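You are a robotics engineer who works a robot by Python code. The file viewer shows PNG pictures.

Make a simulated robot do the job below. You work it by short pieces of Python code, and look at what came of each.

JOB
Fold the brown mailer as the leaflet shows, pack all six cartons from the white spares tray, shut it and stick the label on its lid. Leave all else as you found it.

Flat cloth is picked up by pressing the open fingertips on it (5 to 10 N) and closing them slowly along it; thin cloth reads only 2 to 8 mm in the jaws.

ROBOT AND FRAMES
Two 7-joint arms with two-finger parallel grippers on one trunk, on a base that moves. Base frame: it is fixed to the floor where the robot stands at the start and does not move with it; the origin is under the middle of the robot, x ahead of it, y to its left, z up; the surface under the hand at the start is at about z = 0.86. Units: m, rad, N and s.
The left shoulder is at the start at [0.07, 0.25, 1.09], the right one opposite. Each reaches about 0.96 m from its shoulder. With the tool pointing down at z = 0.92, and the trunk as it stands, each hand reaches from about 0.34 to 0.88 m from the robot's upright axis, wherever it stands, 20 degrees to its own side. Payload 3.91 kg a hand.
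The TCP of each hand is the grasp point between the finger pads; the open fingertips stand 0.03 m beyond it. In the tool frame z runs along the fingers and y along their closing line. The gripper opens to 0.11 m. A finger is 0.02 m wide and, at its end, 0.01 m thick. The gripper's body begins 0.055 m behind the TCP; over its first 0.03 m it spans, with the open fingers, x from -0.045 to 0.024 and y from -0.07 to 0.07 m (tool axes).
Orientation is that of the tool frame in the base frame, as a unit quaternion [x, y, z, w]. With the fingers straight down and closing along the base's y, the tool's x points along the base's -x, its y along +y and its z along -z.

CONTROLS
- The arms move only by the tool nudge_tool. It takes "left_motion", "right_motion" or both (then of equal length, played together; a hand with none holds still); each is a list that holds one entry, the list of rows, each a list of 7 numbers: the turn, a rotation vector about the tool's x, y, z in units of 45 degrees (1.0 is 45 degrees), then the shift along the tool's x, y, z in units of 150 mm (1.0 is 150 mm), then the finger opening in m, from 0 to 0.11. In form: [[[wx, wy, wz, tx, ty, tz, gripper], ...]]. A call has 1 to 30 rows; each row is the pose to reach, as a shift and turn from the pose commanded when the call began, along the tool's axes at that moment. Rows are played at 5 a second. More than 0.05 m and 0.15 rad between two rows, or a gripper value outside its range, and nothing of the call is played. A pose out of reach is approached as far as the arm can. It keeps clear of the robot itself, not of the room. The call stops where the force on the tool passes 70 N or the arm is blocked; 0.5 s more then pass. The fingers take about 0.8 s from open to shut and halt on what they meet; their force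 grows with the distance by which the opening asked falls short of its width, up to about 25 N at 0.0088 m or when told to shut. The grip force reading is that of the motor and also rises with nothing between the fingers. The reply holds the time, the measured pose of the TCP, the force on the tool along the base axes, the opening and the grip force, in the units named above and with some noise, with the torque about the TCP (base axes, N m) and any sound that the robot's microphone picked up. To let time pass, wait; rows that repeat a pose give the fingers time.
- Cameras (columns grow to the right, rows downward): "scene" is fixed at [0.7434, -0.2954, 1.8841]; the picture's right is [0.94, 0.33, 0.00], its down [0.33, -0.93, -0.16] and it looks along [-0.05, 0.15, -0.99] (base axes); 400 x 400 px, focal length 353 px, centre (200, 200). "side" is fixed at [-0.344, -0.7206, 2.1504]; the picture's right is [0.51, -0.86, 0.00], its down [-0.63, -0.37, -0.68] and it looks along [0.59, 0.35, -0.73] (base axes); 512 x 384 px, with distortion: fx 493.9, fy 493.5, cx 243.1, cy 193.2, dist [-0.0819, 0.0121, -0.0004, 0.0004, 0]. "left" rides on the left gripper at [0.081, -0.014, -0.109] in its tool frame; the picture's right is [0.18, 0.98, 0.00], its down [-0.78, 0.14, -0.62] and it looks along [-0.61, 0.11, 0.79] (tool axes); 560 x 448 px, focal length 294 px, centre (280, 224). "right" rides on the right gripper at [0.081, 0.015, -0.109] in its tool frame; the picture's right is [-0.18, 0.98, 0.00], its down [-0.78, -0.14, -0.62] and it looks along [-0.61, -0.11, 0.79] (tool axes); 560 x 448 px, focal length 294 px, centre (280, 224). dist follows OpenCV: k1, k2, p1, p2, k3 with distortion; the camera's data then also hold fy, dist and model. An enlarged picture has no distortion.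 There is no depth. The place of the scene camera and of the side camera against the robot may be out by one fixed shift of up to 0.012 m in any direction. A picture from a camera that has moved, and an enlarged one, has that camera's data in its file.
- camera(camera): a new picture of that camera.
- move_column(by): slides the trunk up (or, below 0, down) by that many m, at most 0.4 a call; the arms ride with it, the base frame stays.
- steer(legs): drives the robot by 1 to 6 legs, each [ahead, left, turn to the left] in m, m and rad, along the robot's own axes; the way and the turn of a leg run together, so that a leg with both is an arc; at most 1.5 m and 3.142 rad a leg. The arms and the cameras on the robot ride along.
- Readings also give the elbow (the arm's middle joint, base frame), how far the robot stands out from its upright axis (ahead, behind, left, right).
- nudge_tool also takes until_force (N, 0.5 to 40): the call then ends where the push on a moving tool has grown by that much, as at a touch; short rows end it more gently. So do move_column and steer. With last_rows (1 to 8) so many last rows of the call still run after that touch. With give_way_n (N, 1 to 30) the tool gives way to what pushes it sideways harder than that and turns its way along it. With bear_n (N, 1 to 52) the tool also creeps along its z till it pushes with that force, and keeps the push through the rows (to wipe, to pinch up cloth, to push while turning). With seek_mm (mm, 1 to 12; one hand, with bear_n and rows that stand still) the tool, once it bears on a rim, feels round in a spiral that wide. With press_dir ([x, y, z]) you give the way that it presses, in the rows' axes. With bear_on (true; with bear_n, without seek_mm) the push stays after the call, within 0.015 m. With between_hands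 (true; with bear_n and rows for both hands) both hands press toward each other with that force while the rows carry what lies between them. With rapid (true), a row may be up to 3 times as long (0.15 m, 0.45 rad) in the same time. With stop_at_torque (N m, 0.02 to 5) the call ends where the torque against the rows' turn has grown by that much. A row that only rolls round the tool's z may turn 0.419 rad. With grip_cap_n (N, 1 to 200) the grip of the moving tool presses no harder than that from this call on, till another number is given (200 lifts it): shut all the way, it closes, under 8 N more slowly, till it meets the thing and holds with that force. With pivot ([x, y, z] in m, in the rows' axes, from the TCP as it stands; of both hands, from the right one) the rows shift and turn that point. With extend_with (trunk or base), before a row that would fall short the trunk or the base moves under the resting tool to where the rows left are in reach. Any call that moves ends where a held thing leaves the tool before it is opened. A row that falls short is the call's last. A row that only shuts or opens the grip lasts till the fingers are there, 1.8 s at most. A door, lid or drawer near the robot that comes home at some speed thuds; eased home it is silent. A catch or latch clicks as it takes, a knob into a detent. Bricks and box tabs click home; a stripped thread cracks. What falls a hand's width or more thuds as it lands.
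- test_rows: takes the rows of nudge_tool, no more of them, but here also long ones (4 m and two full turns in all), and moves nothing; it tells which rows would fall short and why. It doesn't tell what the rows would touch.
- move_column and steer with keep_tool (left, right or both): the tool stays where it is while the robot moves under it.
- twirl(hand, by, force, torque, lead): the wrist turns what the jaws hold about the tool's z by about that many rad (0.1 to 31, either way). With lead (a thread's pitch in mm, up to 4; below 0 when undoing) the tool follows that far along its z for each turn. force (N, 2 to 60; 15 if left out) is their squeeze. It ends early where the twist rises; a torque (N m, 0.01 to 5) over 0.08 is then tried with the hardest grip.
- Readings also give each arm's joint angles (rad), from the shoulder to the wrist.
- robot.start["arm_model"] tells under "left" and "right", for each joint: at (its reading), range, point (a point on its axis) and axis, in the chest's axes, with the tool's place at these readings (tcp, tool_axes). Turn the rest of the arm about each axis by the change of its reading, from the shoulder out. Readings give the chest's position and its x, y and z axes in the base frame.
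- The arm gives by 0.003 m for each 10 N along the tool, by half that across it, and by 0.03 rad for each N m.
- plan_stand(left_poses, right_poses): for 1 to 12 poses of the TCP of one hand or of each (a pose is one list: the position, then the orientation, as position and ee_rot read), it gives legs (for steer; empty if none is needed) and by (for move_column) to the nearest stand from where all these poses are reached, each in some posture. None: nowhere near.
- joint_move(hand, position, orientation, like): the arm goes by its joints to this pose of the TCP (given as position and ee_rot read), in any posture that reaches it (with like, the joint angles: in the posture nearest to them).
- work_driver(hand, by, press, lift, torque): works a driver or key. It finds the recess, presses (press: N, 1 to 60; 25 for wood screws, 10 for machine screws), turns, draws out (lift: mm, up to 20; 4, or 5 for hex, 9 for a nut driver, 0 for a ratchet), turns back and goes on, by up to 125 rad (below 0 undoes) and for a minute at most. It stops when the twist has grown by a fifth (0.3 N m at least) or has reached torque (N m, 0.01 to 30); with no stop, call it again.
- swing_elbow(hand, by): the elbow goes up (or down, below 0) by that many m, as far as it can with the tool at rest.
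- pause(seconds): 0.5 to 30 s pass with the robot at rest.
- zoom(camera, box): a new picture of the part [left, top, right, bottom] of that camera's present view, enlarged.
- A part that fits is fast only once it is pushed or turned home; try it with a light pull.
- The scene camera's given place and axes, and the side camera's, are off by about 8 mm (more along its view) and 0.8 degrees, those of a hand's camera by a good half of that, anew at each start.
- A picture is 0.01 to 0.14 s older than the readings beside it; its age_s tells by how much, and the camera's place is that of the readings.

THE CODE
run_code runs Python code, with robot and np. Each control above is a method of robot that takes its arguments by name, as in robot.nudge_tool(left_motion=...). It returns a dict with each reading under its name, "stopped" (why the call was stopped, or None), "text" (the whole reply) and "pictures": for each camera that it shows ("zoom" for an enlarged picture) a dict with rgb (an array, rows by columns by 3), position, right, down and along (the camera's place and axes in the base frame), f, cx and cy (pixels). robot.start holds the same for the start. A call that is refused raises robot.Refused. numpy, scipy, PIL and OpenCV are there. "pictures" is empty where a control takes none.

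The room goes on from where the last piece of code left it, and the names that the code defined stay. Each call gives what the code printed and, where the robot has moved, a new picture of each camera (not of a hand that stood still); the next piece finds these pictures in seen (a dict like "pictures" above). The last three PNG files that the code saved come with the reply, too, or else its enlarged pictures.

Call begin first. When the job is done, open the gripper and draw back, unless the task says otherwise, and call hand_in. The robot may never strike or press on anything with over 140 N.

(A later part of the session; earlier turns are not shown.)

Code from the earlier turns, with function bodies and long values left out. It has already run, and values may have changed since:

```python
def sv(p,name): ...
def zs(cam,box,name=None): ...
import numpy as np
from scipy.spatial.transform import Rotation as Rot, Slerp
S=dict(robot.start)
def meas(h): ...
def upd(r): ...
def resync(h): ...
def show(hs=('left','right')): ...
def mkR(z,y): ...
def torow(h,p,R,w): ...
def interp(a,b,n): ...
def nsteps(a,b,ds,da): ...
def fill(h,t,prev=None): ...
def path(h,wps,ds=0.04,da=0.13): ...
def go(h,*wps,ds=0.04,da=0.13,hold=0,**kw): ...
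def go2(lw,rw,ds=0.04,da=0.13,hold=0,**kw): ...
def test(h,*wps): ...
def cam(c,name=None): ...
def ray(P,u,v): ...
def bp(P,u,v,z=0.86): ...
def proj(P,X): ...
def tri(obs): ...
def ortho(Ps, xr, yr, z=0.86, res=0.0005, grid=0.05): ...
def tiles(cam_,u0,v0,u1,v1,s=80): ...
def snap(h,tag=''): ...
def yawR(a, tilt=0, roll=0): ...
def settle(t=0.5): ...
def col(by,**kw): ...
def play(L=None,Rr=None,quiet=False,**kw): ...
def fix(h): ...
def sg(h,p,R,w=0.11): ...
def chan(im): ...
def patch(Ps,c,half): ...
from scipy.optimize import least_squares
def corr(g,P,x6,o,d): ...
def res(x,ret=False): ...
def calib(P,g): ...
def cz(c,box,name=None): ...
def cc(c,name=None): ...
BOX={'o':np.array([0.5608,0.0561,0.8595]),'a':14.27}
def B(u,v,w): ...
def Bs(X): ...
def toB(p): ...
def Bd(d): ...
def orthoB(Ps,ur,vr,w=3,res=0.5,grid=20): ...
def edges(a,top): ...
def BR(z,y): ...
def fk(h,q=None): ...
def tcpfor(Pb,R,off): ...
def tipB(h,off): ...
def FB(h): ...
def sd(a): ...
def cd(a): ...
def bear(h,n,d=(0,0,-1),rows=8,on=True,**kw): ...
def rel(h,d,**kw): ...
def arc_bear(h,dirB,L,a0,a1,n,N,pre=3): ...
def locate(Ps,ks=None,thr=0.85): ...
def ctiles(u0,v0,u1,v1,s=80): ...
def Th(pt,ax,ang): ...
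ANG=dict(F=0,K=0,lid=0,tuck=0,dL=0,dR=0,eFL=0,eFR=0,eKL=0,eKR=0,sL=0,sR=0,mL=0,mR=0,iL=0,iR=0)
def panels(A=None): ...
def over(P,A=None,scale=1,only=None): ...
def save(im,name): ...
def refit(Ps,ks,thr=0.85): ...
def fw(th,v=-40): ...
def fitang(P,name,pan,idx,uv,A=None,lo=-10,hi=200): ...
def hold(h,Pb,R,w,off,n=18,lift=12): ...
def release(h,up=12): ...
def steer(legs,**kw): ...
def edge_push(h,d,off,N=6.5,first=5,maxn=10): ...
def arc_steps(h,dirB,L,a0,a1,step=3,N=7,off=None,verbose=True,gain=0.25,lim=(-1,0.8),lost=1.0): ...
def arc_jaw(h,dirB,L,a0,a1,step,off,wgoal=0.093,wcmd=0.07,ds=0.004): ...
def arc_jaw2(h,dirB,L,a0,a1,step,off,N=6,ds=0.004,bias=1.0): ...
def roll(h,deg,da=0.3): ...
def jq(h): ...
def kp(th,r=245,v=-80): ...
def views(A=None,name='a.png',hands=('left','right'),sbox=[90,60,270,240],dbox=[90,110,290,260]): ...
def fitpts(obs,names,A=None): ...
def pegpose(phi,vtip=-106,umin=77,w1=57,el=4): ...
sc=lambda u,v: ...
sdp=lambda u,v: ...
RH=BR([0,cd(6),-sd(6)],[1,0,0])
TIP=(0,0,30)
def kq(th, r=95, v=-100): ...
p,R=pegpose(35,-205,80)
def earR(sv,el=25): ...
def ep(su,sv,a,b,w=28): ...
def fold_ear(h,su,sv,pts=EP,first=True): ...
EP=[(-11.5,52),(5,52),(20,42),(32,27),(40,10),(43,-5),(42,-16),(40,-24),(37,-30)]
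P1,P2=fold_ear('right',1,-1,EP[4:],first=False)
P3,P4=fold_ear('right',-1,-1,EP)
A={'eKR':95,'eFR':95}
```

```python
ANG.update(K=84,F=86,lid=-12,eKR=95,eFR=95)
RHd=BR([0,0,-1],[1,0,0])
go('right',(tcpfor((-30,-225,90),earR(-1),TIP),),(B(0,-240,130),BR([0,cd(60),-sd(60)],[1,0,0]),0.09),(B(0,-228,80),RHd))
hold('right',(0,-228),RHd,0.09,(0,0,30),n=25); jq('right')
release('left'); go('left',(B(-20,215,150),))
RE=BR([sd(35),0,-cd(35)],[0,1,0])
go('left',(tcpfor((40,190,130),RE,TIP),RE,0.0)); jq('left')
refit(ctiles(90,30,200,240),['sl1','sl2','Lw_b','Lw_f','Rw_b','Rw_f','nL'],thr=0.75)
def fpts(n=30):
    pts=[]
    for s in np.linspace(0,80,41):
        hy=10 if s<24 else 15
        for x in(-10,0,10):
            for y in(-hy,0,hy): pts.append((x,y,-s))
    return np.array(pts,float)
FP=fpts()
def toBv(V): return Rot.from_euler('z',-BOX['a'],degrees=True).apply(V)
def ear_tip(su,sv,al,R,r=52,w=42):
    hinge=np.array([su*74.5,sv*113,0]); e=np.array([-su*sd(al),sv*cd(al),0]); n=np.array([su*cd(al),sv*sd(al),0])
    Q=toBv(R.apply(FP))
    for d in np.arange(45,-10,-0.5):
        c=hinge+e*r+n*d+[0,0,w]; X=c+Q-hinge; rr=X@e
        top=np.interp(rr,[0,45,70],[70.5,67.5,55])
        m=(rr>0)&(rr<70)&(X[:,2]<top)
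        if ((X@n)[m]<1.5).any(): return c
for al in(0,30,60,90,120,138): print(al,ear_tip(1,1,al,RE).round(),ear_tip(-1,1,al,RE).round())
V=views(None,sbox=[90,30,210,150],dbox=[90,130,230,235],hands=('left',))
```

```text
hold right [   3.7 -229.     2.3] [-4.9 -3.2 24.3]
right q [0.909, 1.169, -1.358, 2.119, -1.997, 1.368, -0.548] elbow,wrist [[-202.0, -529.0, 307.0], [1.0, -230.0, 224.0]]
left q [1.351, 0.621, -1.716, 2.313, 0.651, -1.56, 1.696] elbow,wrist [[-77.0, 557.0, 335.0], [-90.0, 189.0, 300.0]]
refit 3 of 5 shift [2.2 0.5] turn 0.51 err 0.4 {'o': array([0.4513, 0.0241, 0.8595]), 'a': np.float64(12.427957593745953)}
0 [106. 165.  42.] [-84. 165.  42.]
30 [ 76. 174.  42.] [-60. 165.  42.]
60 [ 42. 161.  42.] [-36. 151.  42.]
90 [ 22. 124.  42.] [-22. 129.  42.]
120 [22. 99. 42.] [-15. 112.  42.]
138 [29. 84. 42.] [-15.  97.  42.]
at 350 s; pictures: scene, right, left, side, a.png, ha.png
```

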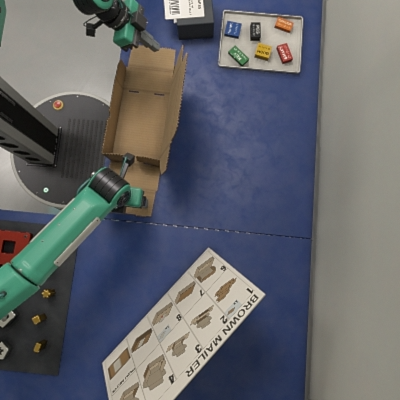

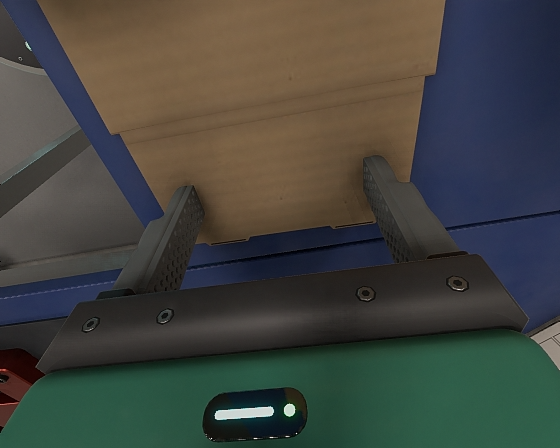

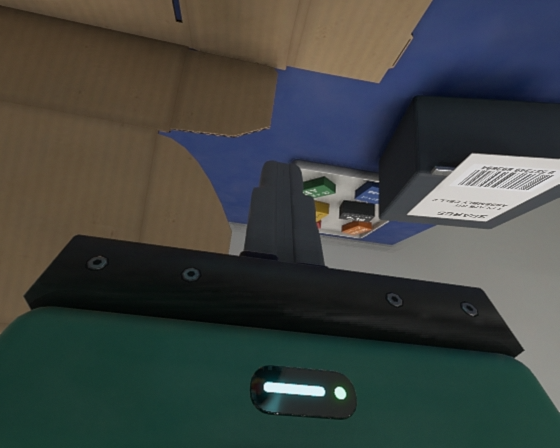

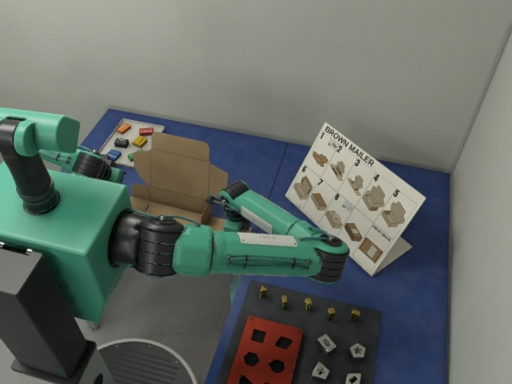

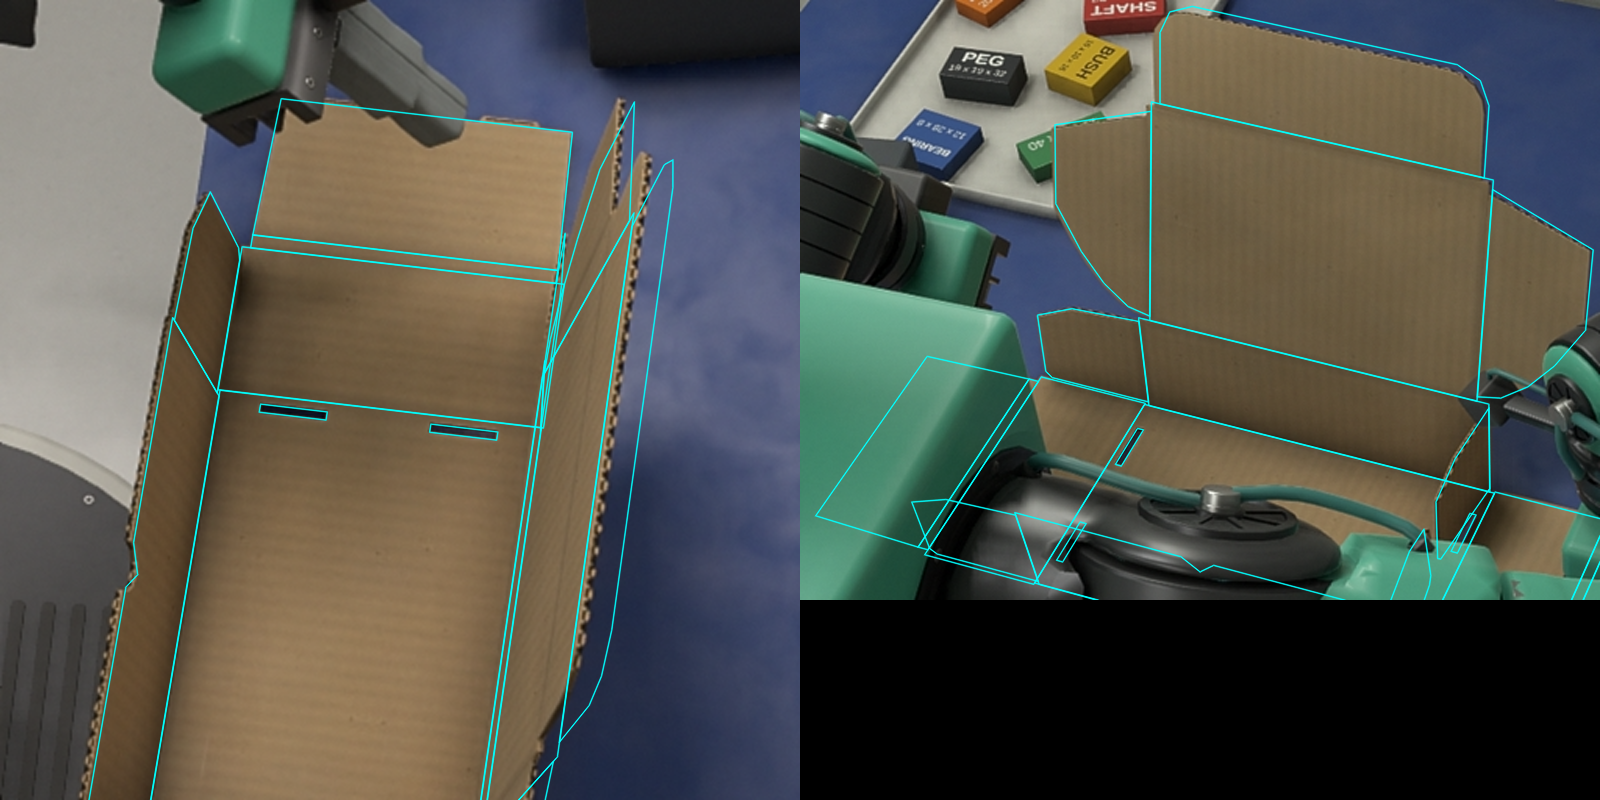

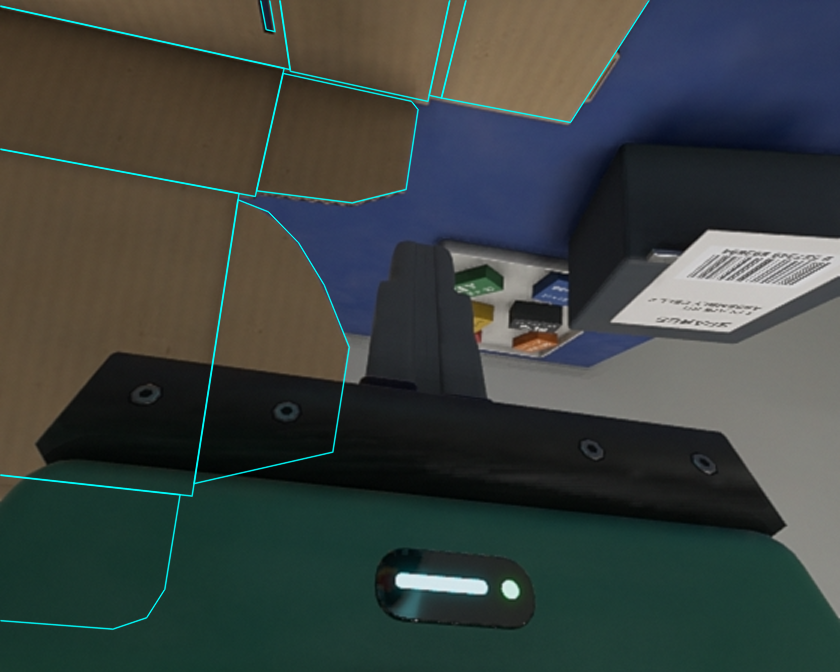

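```python
ANG.update(K=85,lid=-10)
def boxpts(x0,x1,y0,y1,z0,z1,s=5):
    g=[np.linspace(a,b,max(2,int(np.ceil((b-a)/s))+1)) for a,b in((x0,x1),(y0,y1),(z0,z1))]
    G=np.array(np.meshgrid(*g,indexing='ij')).reshape(3,-1).T
    m=(G[:,0]==x0)|(G[:,0]==x1)|(G[:,1]==y0)|(G[:,1]==y1)|(G[:,2]==z0)|(G[:,2]==z1)
    return G[m]
def gparts(h,w):
    hw=w*500; cy=-14 if h=='left' else 15
    fing=np.vstack([boxpts(-10,10,s*hw if s>0 else -hw-t,hw+t if s>0 else -hw,z0,z1,3) for s in(1,-1) for t,z0,z1 in((10,6,30),(15,-55,6))])
    body=np.vstack([boxpts(-24,24,-70,70,-110,-55),boxpts(-45,-24,-25,25,-100,-55)])
    a=np.linspace(0,2*np.pi,40); wr=np.array([(45*np.cos(t),45*np.sin(t),z) for t in a for z in np.arange(-240,-109,8)])
    camb=np.vstack([boxpts(68,112,cy-20,cy+20,-140,-98),boxpts(24,70,cy-8,cy+8,-132,-115)])
    return dict(fing=fing,body=body,wrist=wr,cam=camb)
def polydist(X,poly):
    o=poly[0]; n=np.zeros(3)
    for a,b in zip(poly,np.roll(poly,-1,0)): n+=np.cross(a-o,b-o)
    n/=np.linalg.norm(n); e1=poly[1]-o; e1/=np.linalg.norm(e1); e2=np.cross(n,e1)
    q=np.c_[(X-o)@e1,(X-o)@e2]; pp=np.c_[(poly-o)@e1,(poly-o)@e2]; h=(X-o)@n
    ins=np.zeros(len(X),bool); dm=np.full(len(X),1e9)
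    for a,b in zip(pp,np.roll(pp,-1,0)):
        t=np.clip(((q-a)@(b-a))/((b-a)@(b-a)),0,1); dm=np.minimum(dm,np.linalg.norm(q-a-t[:,None]*(b-a),axis=1))
        if a[1]!=b[1]: ins^=((a[1]>q[:,1])!=(b[1]>q[:,1]))&(q[:,0]<(b[0]-a[0])*(q[:,1]-a[1])/(b[1]-a[1])+a[0])
    dm[ins]=0; return np.hypot(dm,h).min()-1.5
def clear(h,p,R,w,A=None,thr=12,skip=()):
    out=[]
    for k,Q in gparts(h,w).items():
        X=toB(p+R.apply(Q/1000))
        if X[:,2].min()<thr: out.append('%s-table %.0f'%(k,X[:,2].min()))
        for n,poly in panels(A).items():
            if n.startswith('slot') or n in skip: continue
            d=polydist(X,poly)
            if d<thr: out.append('%s-%s %.0f'%(k,n,d))
    return out
RE=BR([sd(40),0,-cd(40)],[0,1,0])
als=[0,15,30,45,60,75,90,105,120,130,139]
rs=[60,55,50,48,48,48,48,48,48,48,48]
PB=[ear_tip(1,1,a,RE,r,40) for a,r in zip(als,rs)]
print(clear('left',tcpfor(PB[0]+[13,0,0],RE,TIP),RE,0))
for a,c in zip(als,PB): print(a,c.round(),clear('left',tcpfor(c,RE,TIP),RE,0,{'eKL':a,'K':90}))
```

```text
['fing-dL 9', 'fing-eKL 5', 'body-lid 3', 'body-dL -1']
0 [112. 173.  40.] ['fing-dL 11', 'fing-eKL -1', 'body-lid 6', 'body-dL -1']
15 [ 96. 176.  40.] ['fing-eKL -1', 'body-dL 7', 'cam-eFL 3']
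30 [ 81. 175.  40.] ['fing-eKL -1', 'cam-eFL 2']
45 [ 64. 170.  40.] ['fing-eKL -1']
60 [ 47. 161.  40.] ['fing-eKL -0']
75 [ 34. 147.  40.] ['fing-eKL 0']
90 [ 26. 124.  40.] ['fing-eKL -1']
105 [ 25. 113.  40.] ['fing-eKL -0']
120 [ 26. 101.  40.] ['fing-eKL -0']
130 [29. 93. 40.] ['fing-eKL -0']
139 [33. 86. 40.] ['fing-eKL -0']
at 350 s; pictures: none, as the robot has not moved
```

```python
RV=BR([0,0,-1],[0,1,0])
PF=[ear_tip(-1,1,a,RV,r,38) for a,r in zip(als,[55,52,50,48,48,48,48,48,48,48,48])]
for a,c in zip(als,PF): print(a,c.round(),clear('left',tcpfor(c,RV,TIP),RV,0,{'eFL':a}))
s=PF[0]+[-16,0,0]
go('left',(tcpfor(s+[0,0,80],RV,TIP),RV),hold=1); fix('left')
go('left',(tcpfor(s,RV,TIP),),ds=0.02)
go('left',*[(tcpfor(c,RV,TIP),) for c in PF],ds=0.006,hold=2); print(tipB('left',TIP).round(1),FB('left').round(1))
P1=cc('left')
go('left',*[(tcpfor(c,RV,TIP),) for c in (PF[7],PF[6]+[5,10,0],PF[6]+[10,40,0])],ds=0.01,hold=2)
P2=cc('left')
save(np.hstack([over(P1,{'eFL':139},1.5),over(P2,{'eFL':95},1.5)]),'b.png')
V=views({'eFL':95},sbox=[90,30,210,150],dbox=[90,130,230,235],hands=None)
```

```text
0 [-86. 168.  38.] ['fing-eFL -1']
15 [-76. 167.  38.] ['fing-eFL -1']
30 [-65. 165.  38.] ['fing-eFL -1']
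45 [-54. 160.  38.] ['fing-eFL -1']
60 [-42. 153.  38.] ['fing-eFL -1']
75 [-33. 143.  38.] ['fing-eFL -1']
90 [-26. 130.  38.] ['fing-eFL 0']
105 [-23. 118.  38.] ['fing-eFL 1']
120 [-23. 105.  38.] ['fing-eFL 2']
130 [-26.  97.  38.] ['fing-eFL 2']
139 [-29.  89.  38.] ['fing-eFL 3']
[-30.1  86.3  38.2] [1.3 1.4 0.4]
at 363 s; pictures: scene, left, side, b.png, a.png
```

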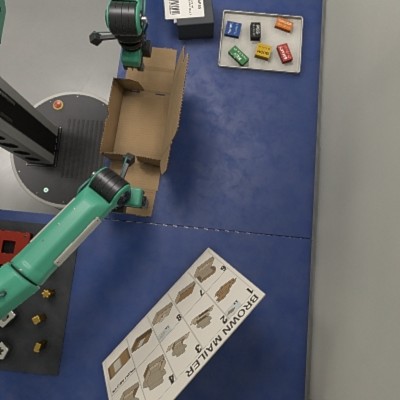

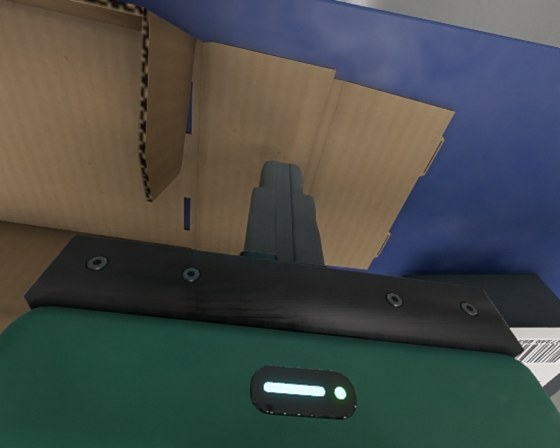

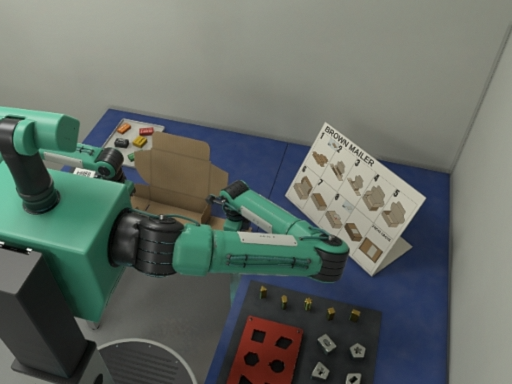

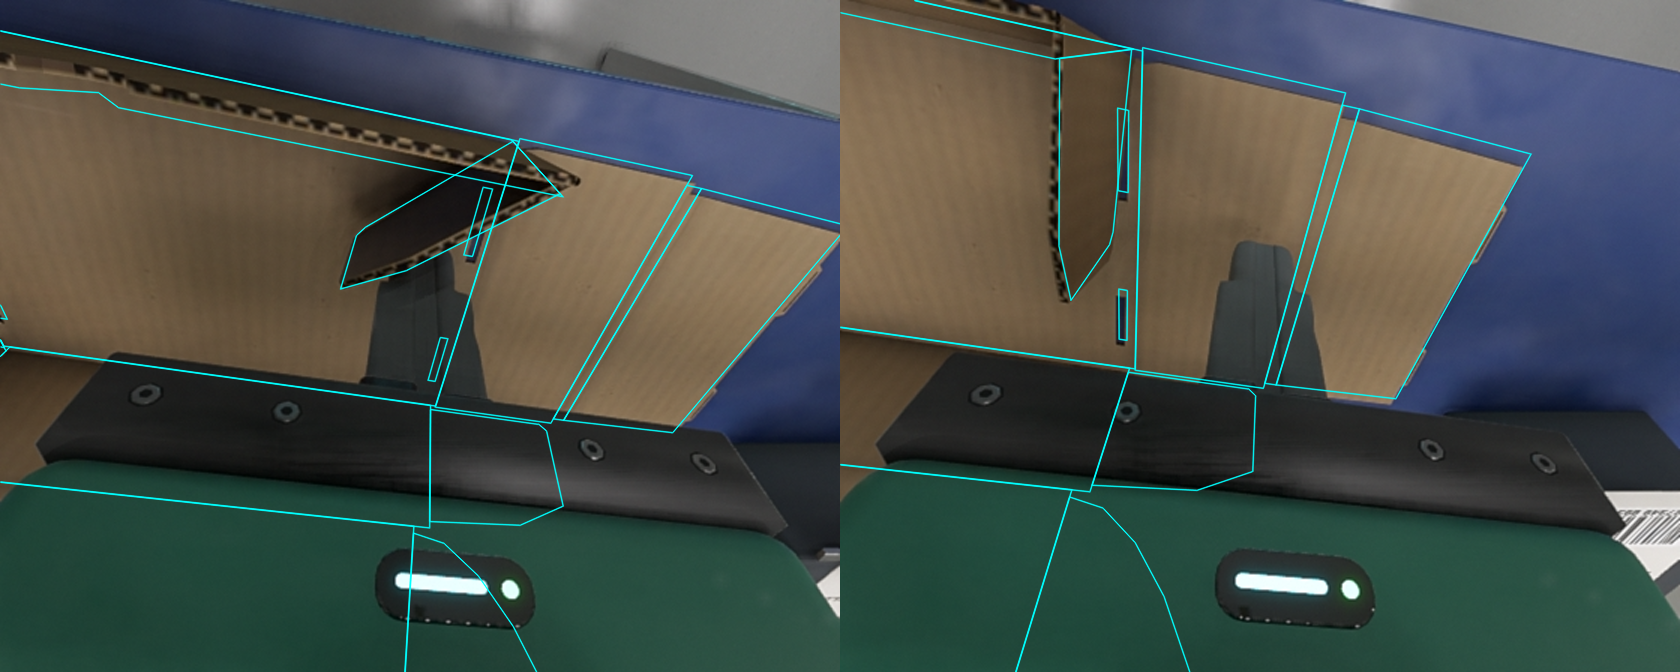

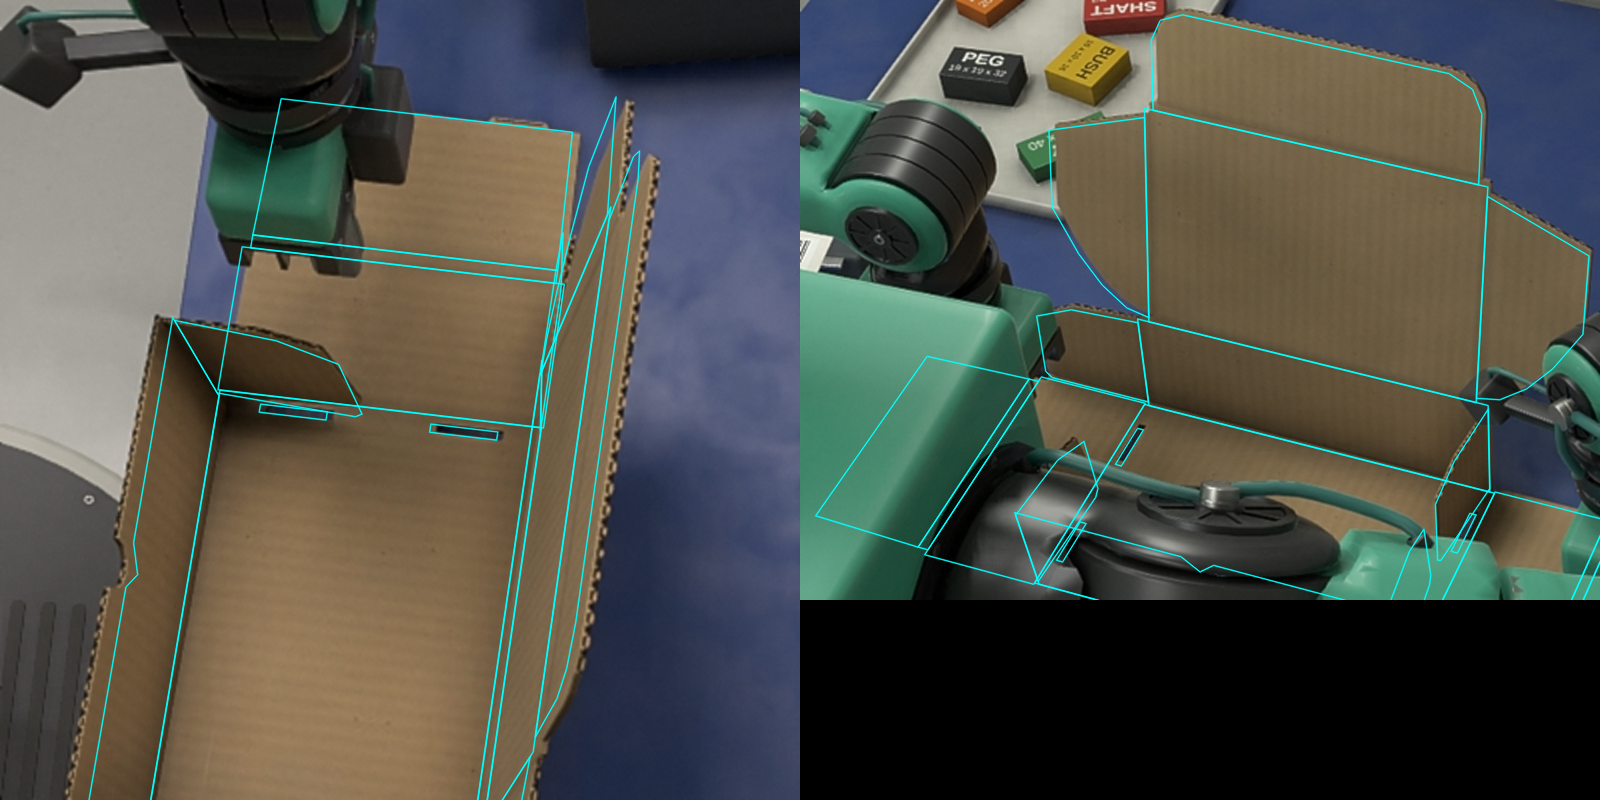

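```python
refit(ctiles(90,30,200,240),['sl1','sl2','Lw_b','Lw_f','Rw_b','Rw_f','nL'],thr=0.7)
ANG.update(F=78,eFL=96,K=84)
RE=BR([sd(38),0,-cd(38)],[0,1,0])
rs=[64,58,52,48,48,48,48,48,48,48,48]
PB=[ear_tip(1,1,a,RE,r,41) for a,r in zip(als,rs)]
s=PB[0]+[10,3,0]
print(clear('left',tcpfor(s,RE,TIP),RE,0))
for a,c in zip(als,PB): print(a,c.round(),clear('left',tcpfor(c,RE,TIP),RE,0,{'eKL':a,'K':90}))
go('left',(tcpfor((0,200,80),RV,TIP),),(tcpfor((60,210,70),RE,TIP),RE),hold=1); fix('left')
go('left',(tcpfor((s[0],210,s[2]),RE,TIP),),ds=0.015,hold=1); print(FB('left'))
go('left',(tcpfor(s,RE,TIP),),ds=0.008,hold=1); print(FB('left'))
V=views(None,sbox=[90,20,210,140],dbox=[90,130,230,235],hands=('left',))
```

```text
refit 4 of 6 shift [1.6 0. ] turn -0.06 err 1.8 {'o': array([0.4528, 0.0245, 0.8595]), 'a': np.float64(12.370789000050358)}
['fing-eKL 3', 'body-lid 11', 'body-dL -1']
0 [107. 177.  41.] ['fing-eKL -1', 'body-lid 8', 'body-dL -1']
15 [ 92. 178.  41.] ['fing-eKL -0', 'body-dL 8']
30 [ 78. 175.  41.] ['fing-eKL -1']
45 [ 63. 169.  41.] ['fing-eKL -0']
60 [ 46. 160.  41.] ['fing-eKL -1']
75 [ 34. 147.  41.] ['fing-eKL -0']
90 [ 26. 124.  41.] ['fing-eFL 7', 'fing-eKL -1']
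105 [ 25. 113.  41.] ['fing-eFL 5', 'fing-eKL -0']
120 [ 26. 101.  41.] ['fing-eFL 6', 'fing-eKL -0']
130 [29. 93. 41.] ['fing-eFL 8', 'fing-eKL -0']
139 [32. 86. 41.] ['fing-eFL 12', 'fing-eKL -0']
[-0.2382 -0.1525  0.    ]
[0.8337 0.5338 0.    ]
at 369 s; pictures: scene, left, side, a.png, ha.png
```

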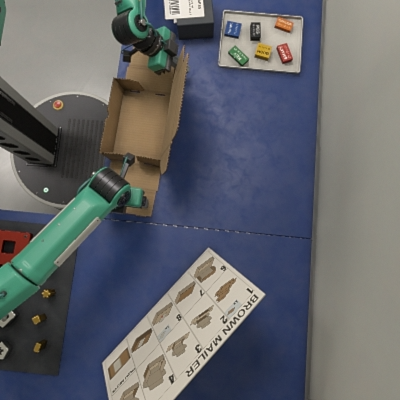

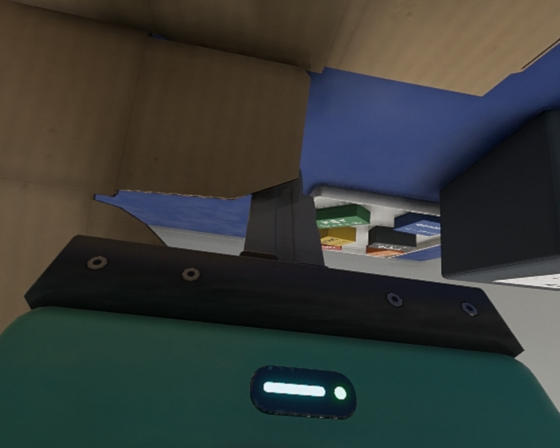

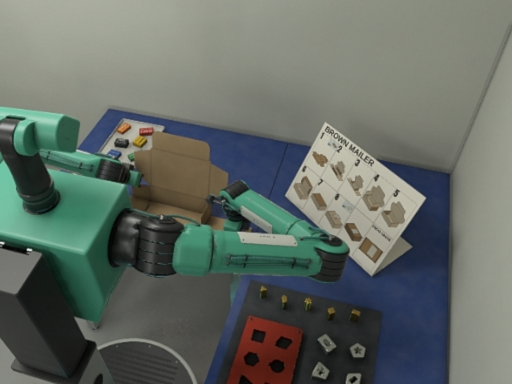

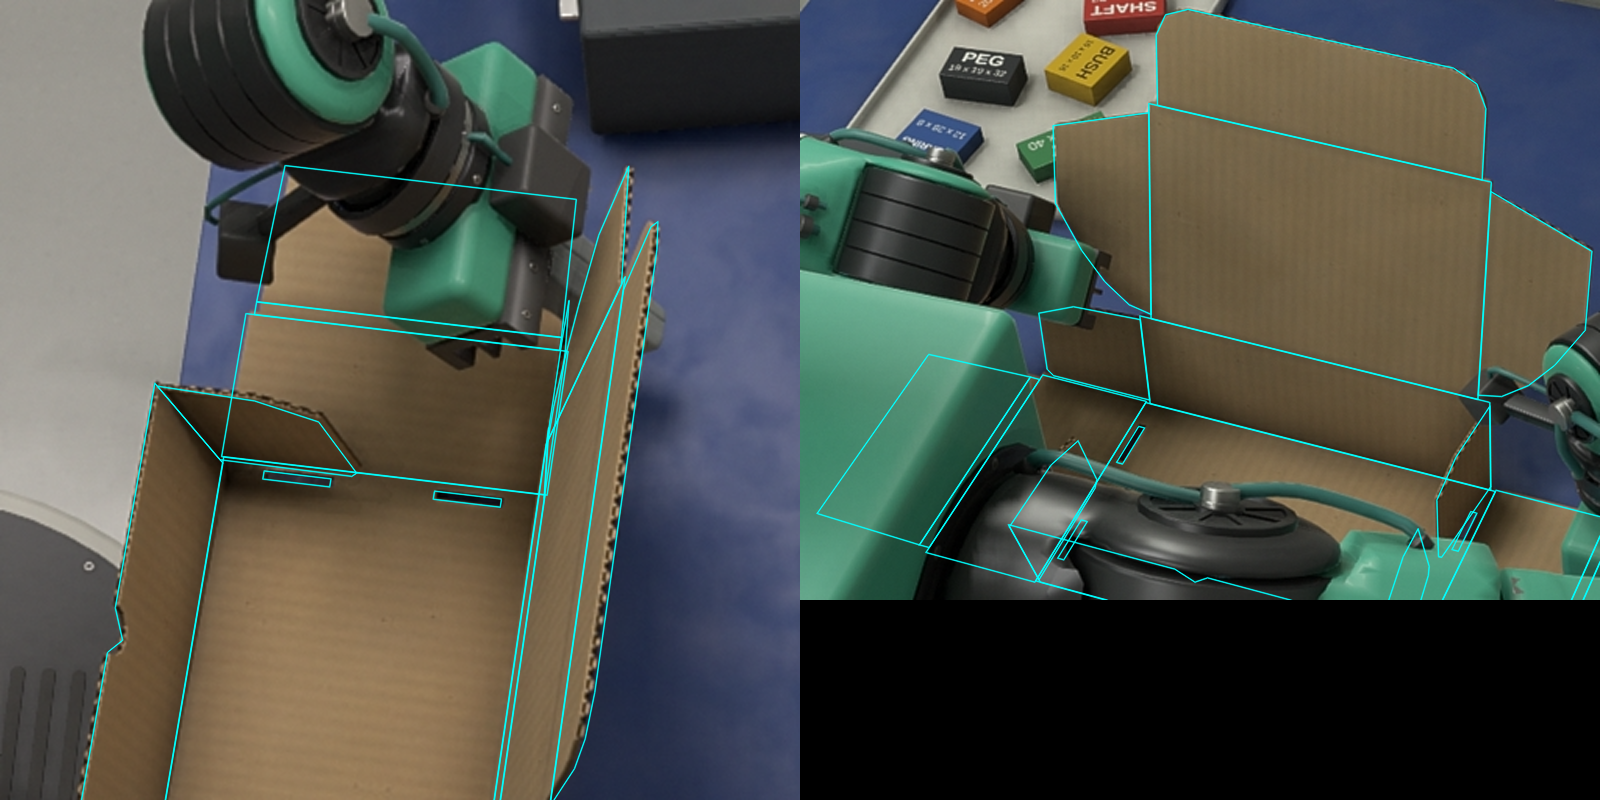

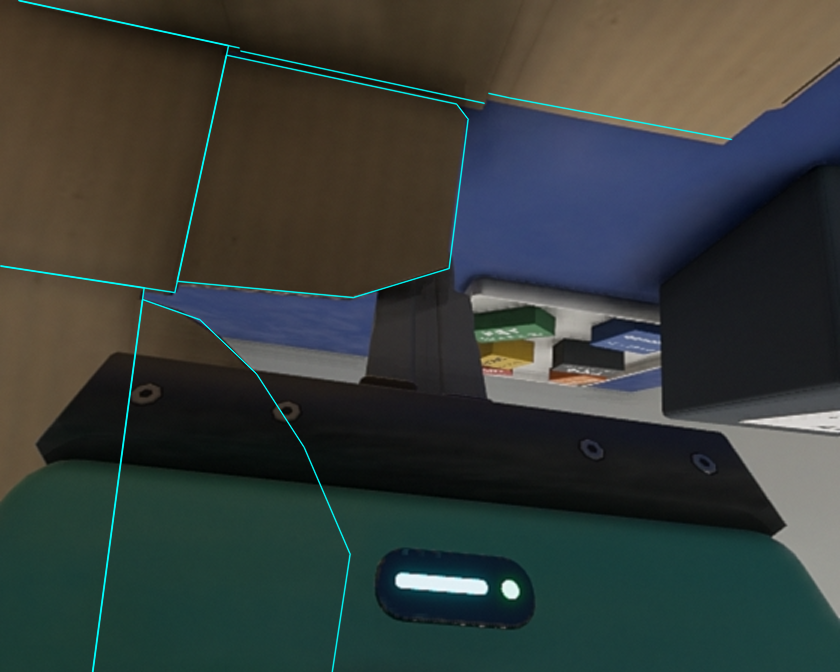

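```python
leans=[38,38,38,34,28,20,14,12,12,12,12]
W=[]
for a,r,l in zip(als,rs,leans):
    R=BR([sd(l),0,-cd(l)],[0,1,0]); c=ear_tip(1,1,a,R,r,41 if l>30 else 38); W.append((tcpfor(c,R,TIP),R)); print(a,c.round(),clear('left',W[-1][0],R,0,{'eKL':a,'K':90}))
go('left',*W[:4],ds=0.006,da=0.05,hold=2); print(FB('left'))
go('left',*W[4:],ds=0.006,da=0.05,hold=2); print(FB('left'))
P1=cc('left')
R=W[-1][1]
go('left',W[7],(tcpfor((20,135,38),R,TIP),R),(tcpfor((10,170,38),R,TIP),R),ds=0.01,hold=2)
P2=cc('left')
save(np.hstack([over(P1,{'eKL':139},1.5),over(P2,{'eKL':95},1.5)]),'b.png')
V=views({'eKL':95},sbox=[90,30,210,150],dbox=[90,130,230,235],hands=None)
```

```text
0 [107. 177.  41.] ['fing-eKL -1', 'body-lid 8', 'body-dL -1']
15 [ 92. 178.  41.] ['fing-eKL -0', 'body-dL 8']
30 [ 78. 175.  41.] ['fing-eKL -1']
45 [ 62. 169.  41.] ['fing-eKL -0']
60 [ 46. 159.  38.] ['fing-eKL -0']
75 [ 33. 145.  38.] ['fing-eKL -0']
90 [ 26. 130.  38.] ['fing-eKL -0']
105 [ 24. 117.  38.] ['fing-eKL -0']
120 [ 25. 103.  38.] ['fing-eKL -0']
130 [28. 94. 38.] ['fing-eKL -1']
139 [32. 87. 38.] ['fing-eKL -0']
[1.0839 0.2742 0.7   ]
[-1.2749  2.1224 -0.3   ]
at 379 s; pictures: scene, left, side, b.png, a.png
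```

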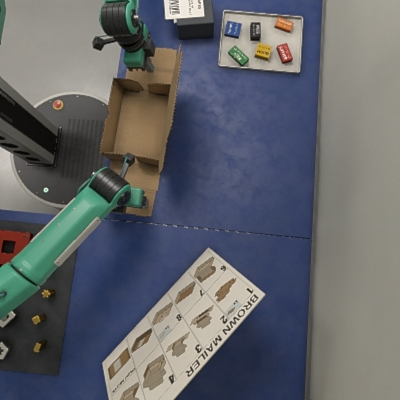

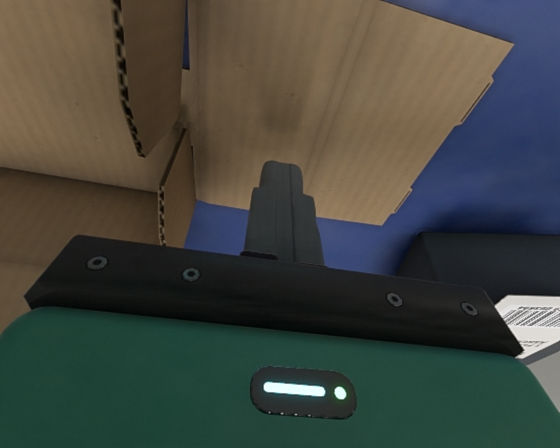

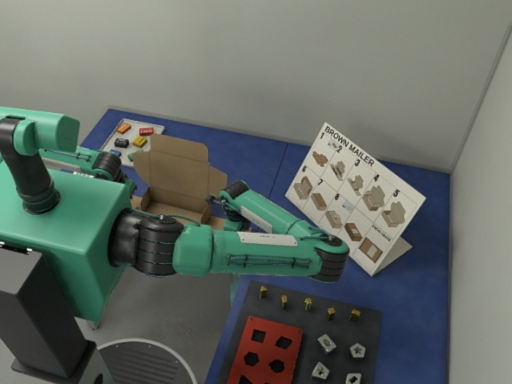

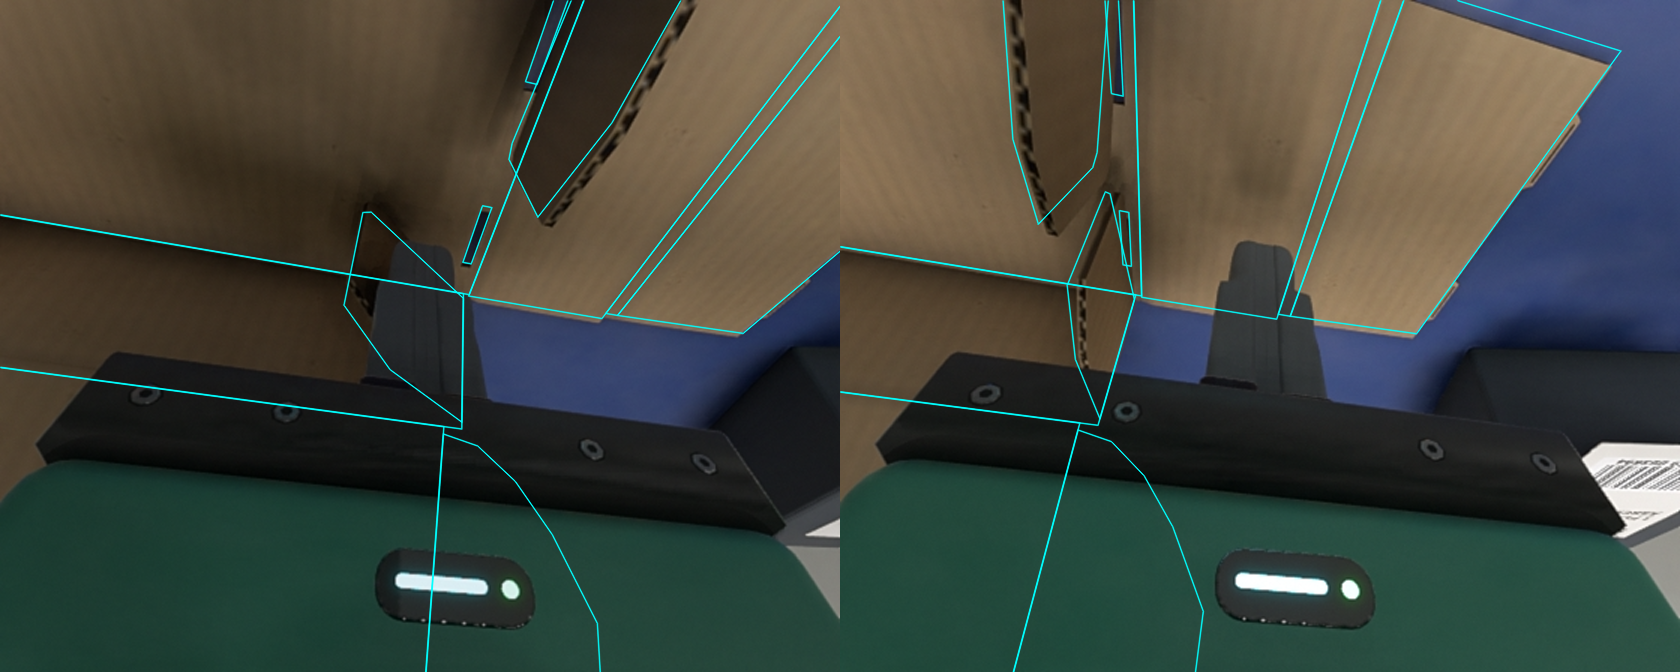

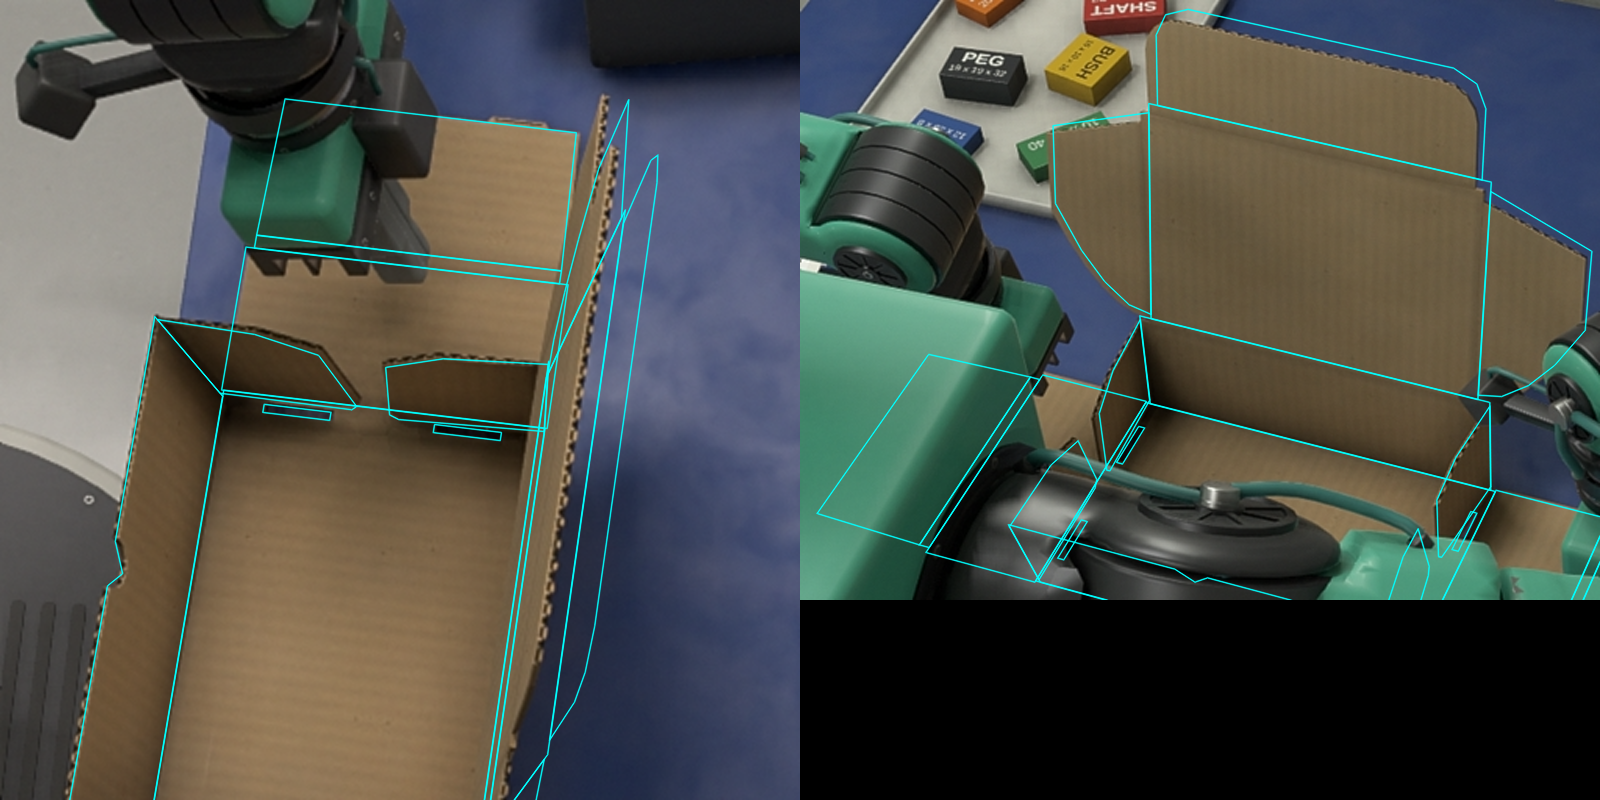

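```python
ANG.update(K=86,lid=-8,eKL=93,eFL=94)
RV=BR([0,0,-1],[0,1,0])
go('left',(tcpfor((0,170,100),RV,TIP),RV),(tcpfor((-112,28,100),RV,TIP),),(tcpfor((-108,28,52),RV,TIP),),ds=0.03,hold=1); fix('left')
for u in (-92,-86,-83,-80):
    go('left',(tcpfor((u,28,52),RV,TIP),),ds=0.004,hold=2); print(tipB('left',TIP).round(1),FB('left').round(1))
    if FB('left')[0]<-2.5: break
P1=cc('left')
go('left',(tcpfor((-105,28,52),RV,TIP),),ds=0.01,hold=2); P2=cc('left')
go('left',(tcpfor((-105,28,110),RV,TIP),),(tcpfor((0,65,110),RV,TIP),RV,0.03))
refit(ctiles(90,30,200,240),['Lw_b','Lw_f','Rw_b','Rw_f','nL','nR'],thr=0.7)
save(np.hstack([over(P1,{'F':92},1.5),over(P2,{'F':88},1.5)]),'b.png')
V=views({'F':88},sbox=[80,40,260,220],dbox=[120,90,320,240],hands=None)
```

```text
[-88.7  29.4  52. ] [-0.5  0.2  0.2]
[-84.3  27.4  52.3] [-0.1 -0.1  0.3]
[-81.5  27.6  54.3] [-2.   0.3  0.9]
[-79.8  30.   52.9] [-4.4 -0.8  1.6]
refit 2 of 5 shift [ 5.9 19.2] turn -2.75 err 2.2 {'o': array([0.4544, 0.0445, 0.8595]), 'a': np.float64(9.624528113036044)}
at 389 s; pictures: scene, left, side, b.png, a.png
```

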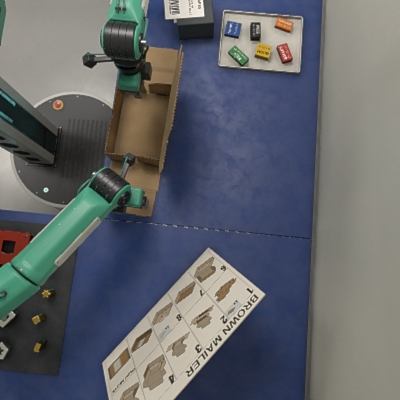

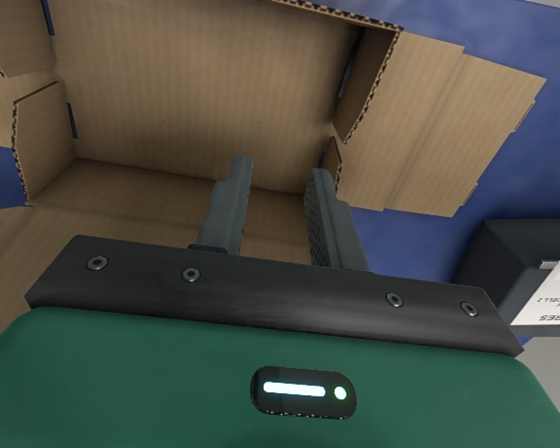

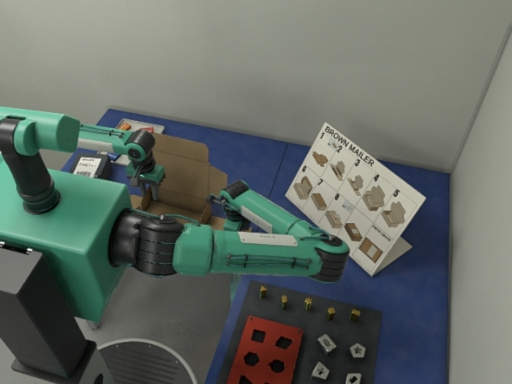

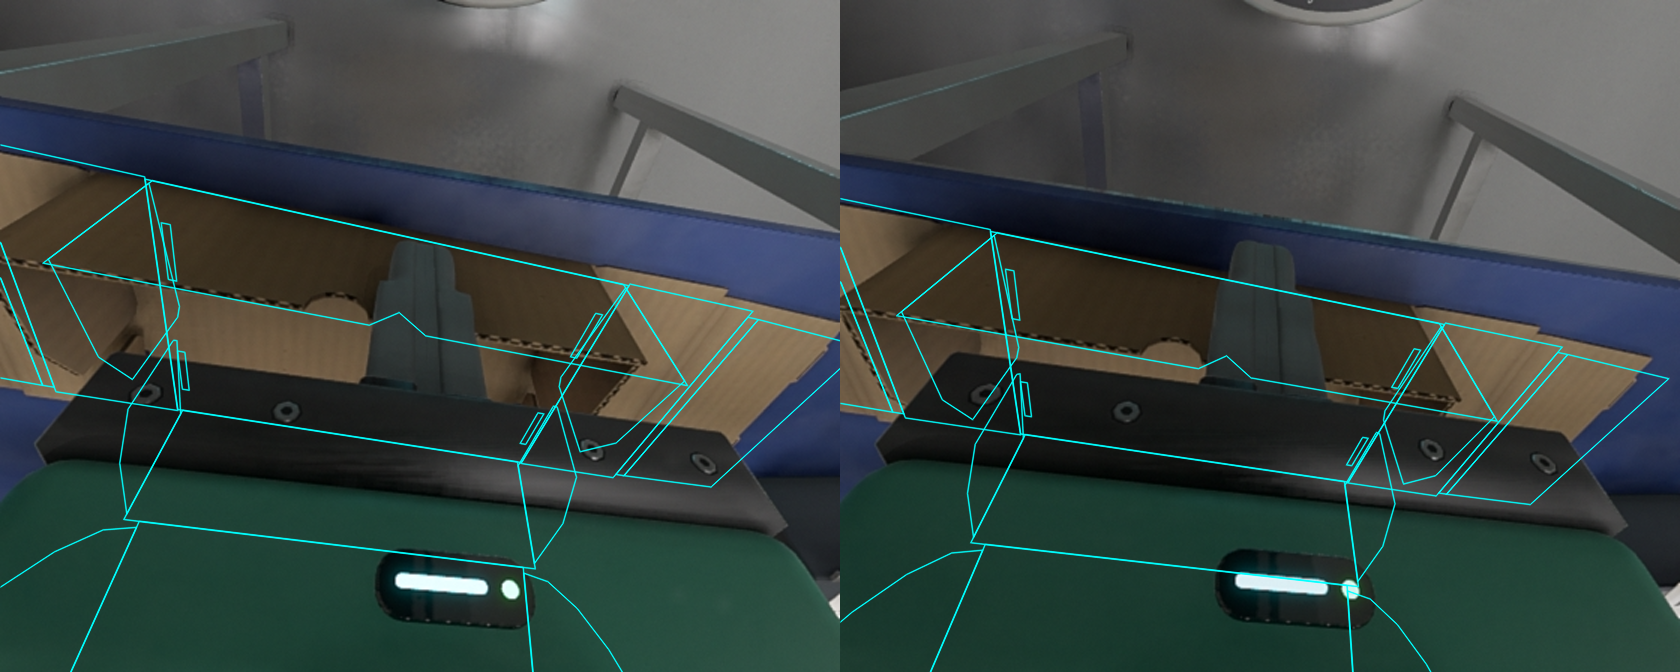

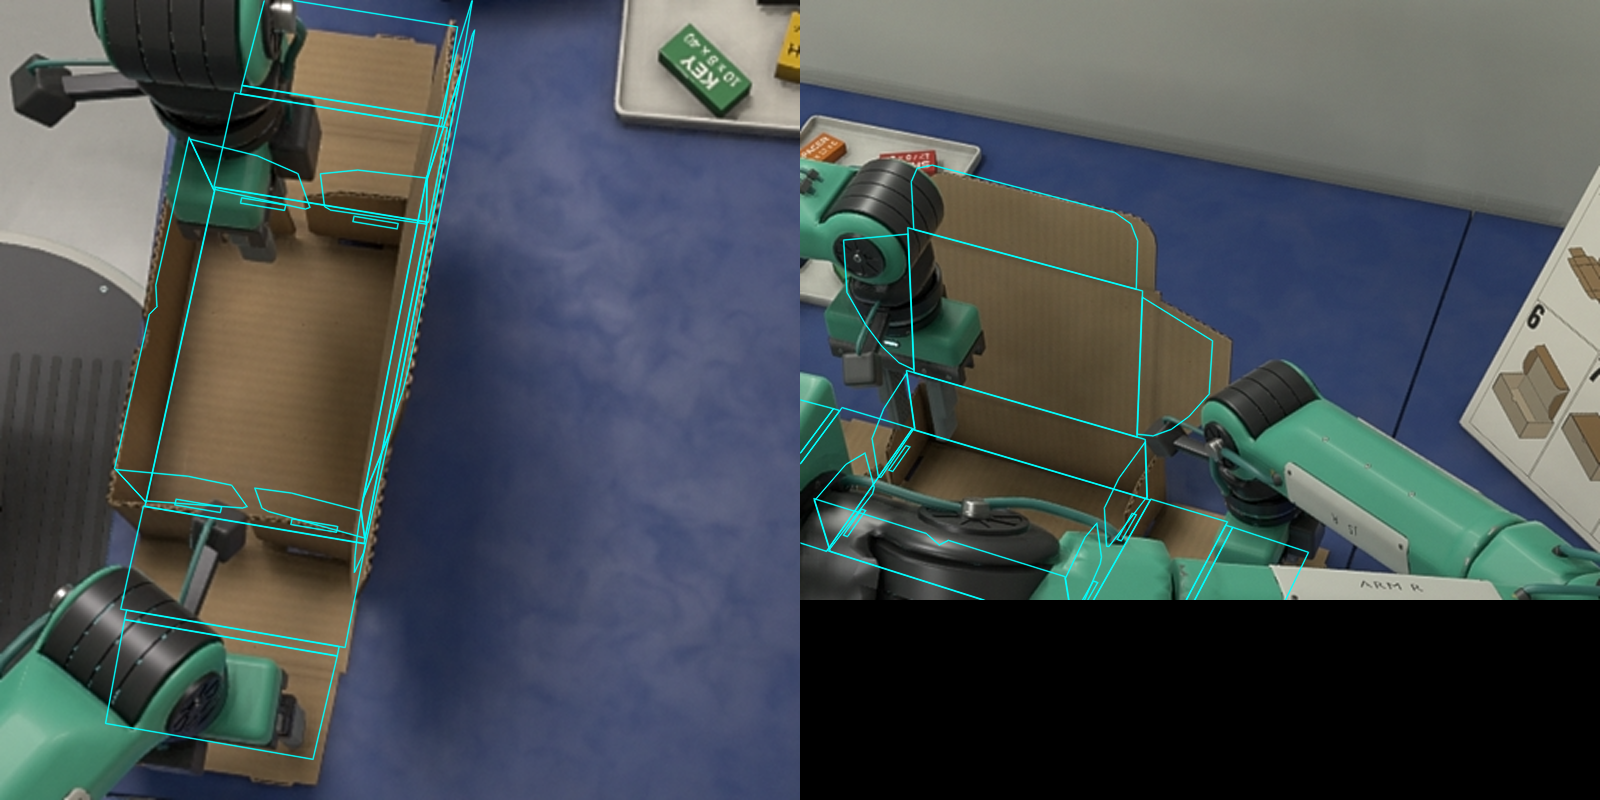

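```python
BOX.update(o=np.array([0.4528,0.0245,0.8595]),a=12.37)
def fitall(obs,names=(),A=None,pose=True,apply=True):
    A={**ANG,**(A or {})}; names=list(names); B0=dict(BOX)
    def setb(x):
        BOX.update(B0)
        if pose: BOX['o']=B(x[-3],x[-2],0); BOX['a']=B0['a']+x[-1]
    def f(x):
        setb(x); pn=panels({**A,**dict(zip(names,x))}); out=[]
        for P,pan,idx,uv in obs:
            if isinstance(idx,int):
                X=Bs(pn[pan][idx]); k=np.linalg.norm(X-P['position'])*1000/P['f']; out+=list((proj(P,X)[0]-np.array(uv))*k)
            else:
                X=Bs(pn[pan][list(idx)]); k=np.linalg.norm(X.mean(0)-P['position'])*1000/P['f']
                q=proj(P,X); d=q[1]-q[0]; d/=np.linalg.norm(d); out.append(k*(np.array(uv)-q[0])@np.array([-d[1],d[0]]))
        return np.array(out)
    s=least_squares(f,[A[n] for n in names]+([0,0,0] if pose else []),diff_step=None,x_scale=1.0); setb(s.x)
    r=dict(zip(names,s.x.round(1).tolist())); print(r,'pose',s.x[-3:].round(1) if pose else '','res mm',np.abs(s.fun).max().round(1))
    if apply: ANG.update(r)
    else: BOX.update(B0)
    return r
Pl=cc('left'); Pr=cc('right')
save(np.hstack([over(Pl,{'F':88},1.5),over(Pr,{'F':88},1.5)]),'b.png')
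save(np.hstack([over(V['scene'],{'F':88},2)]),'a.png')
```

```text
at 389 s; pictures: b.png, a.png
```

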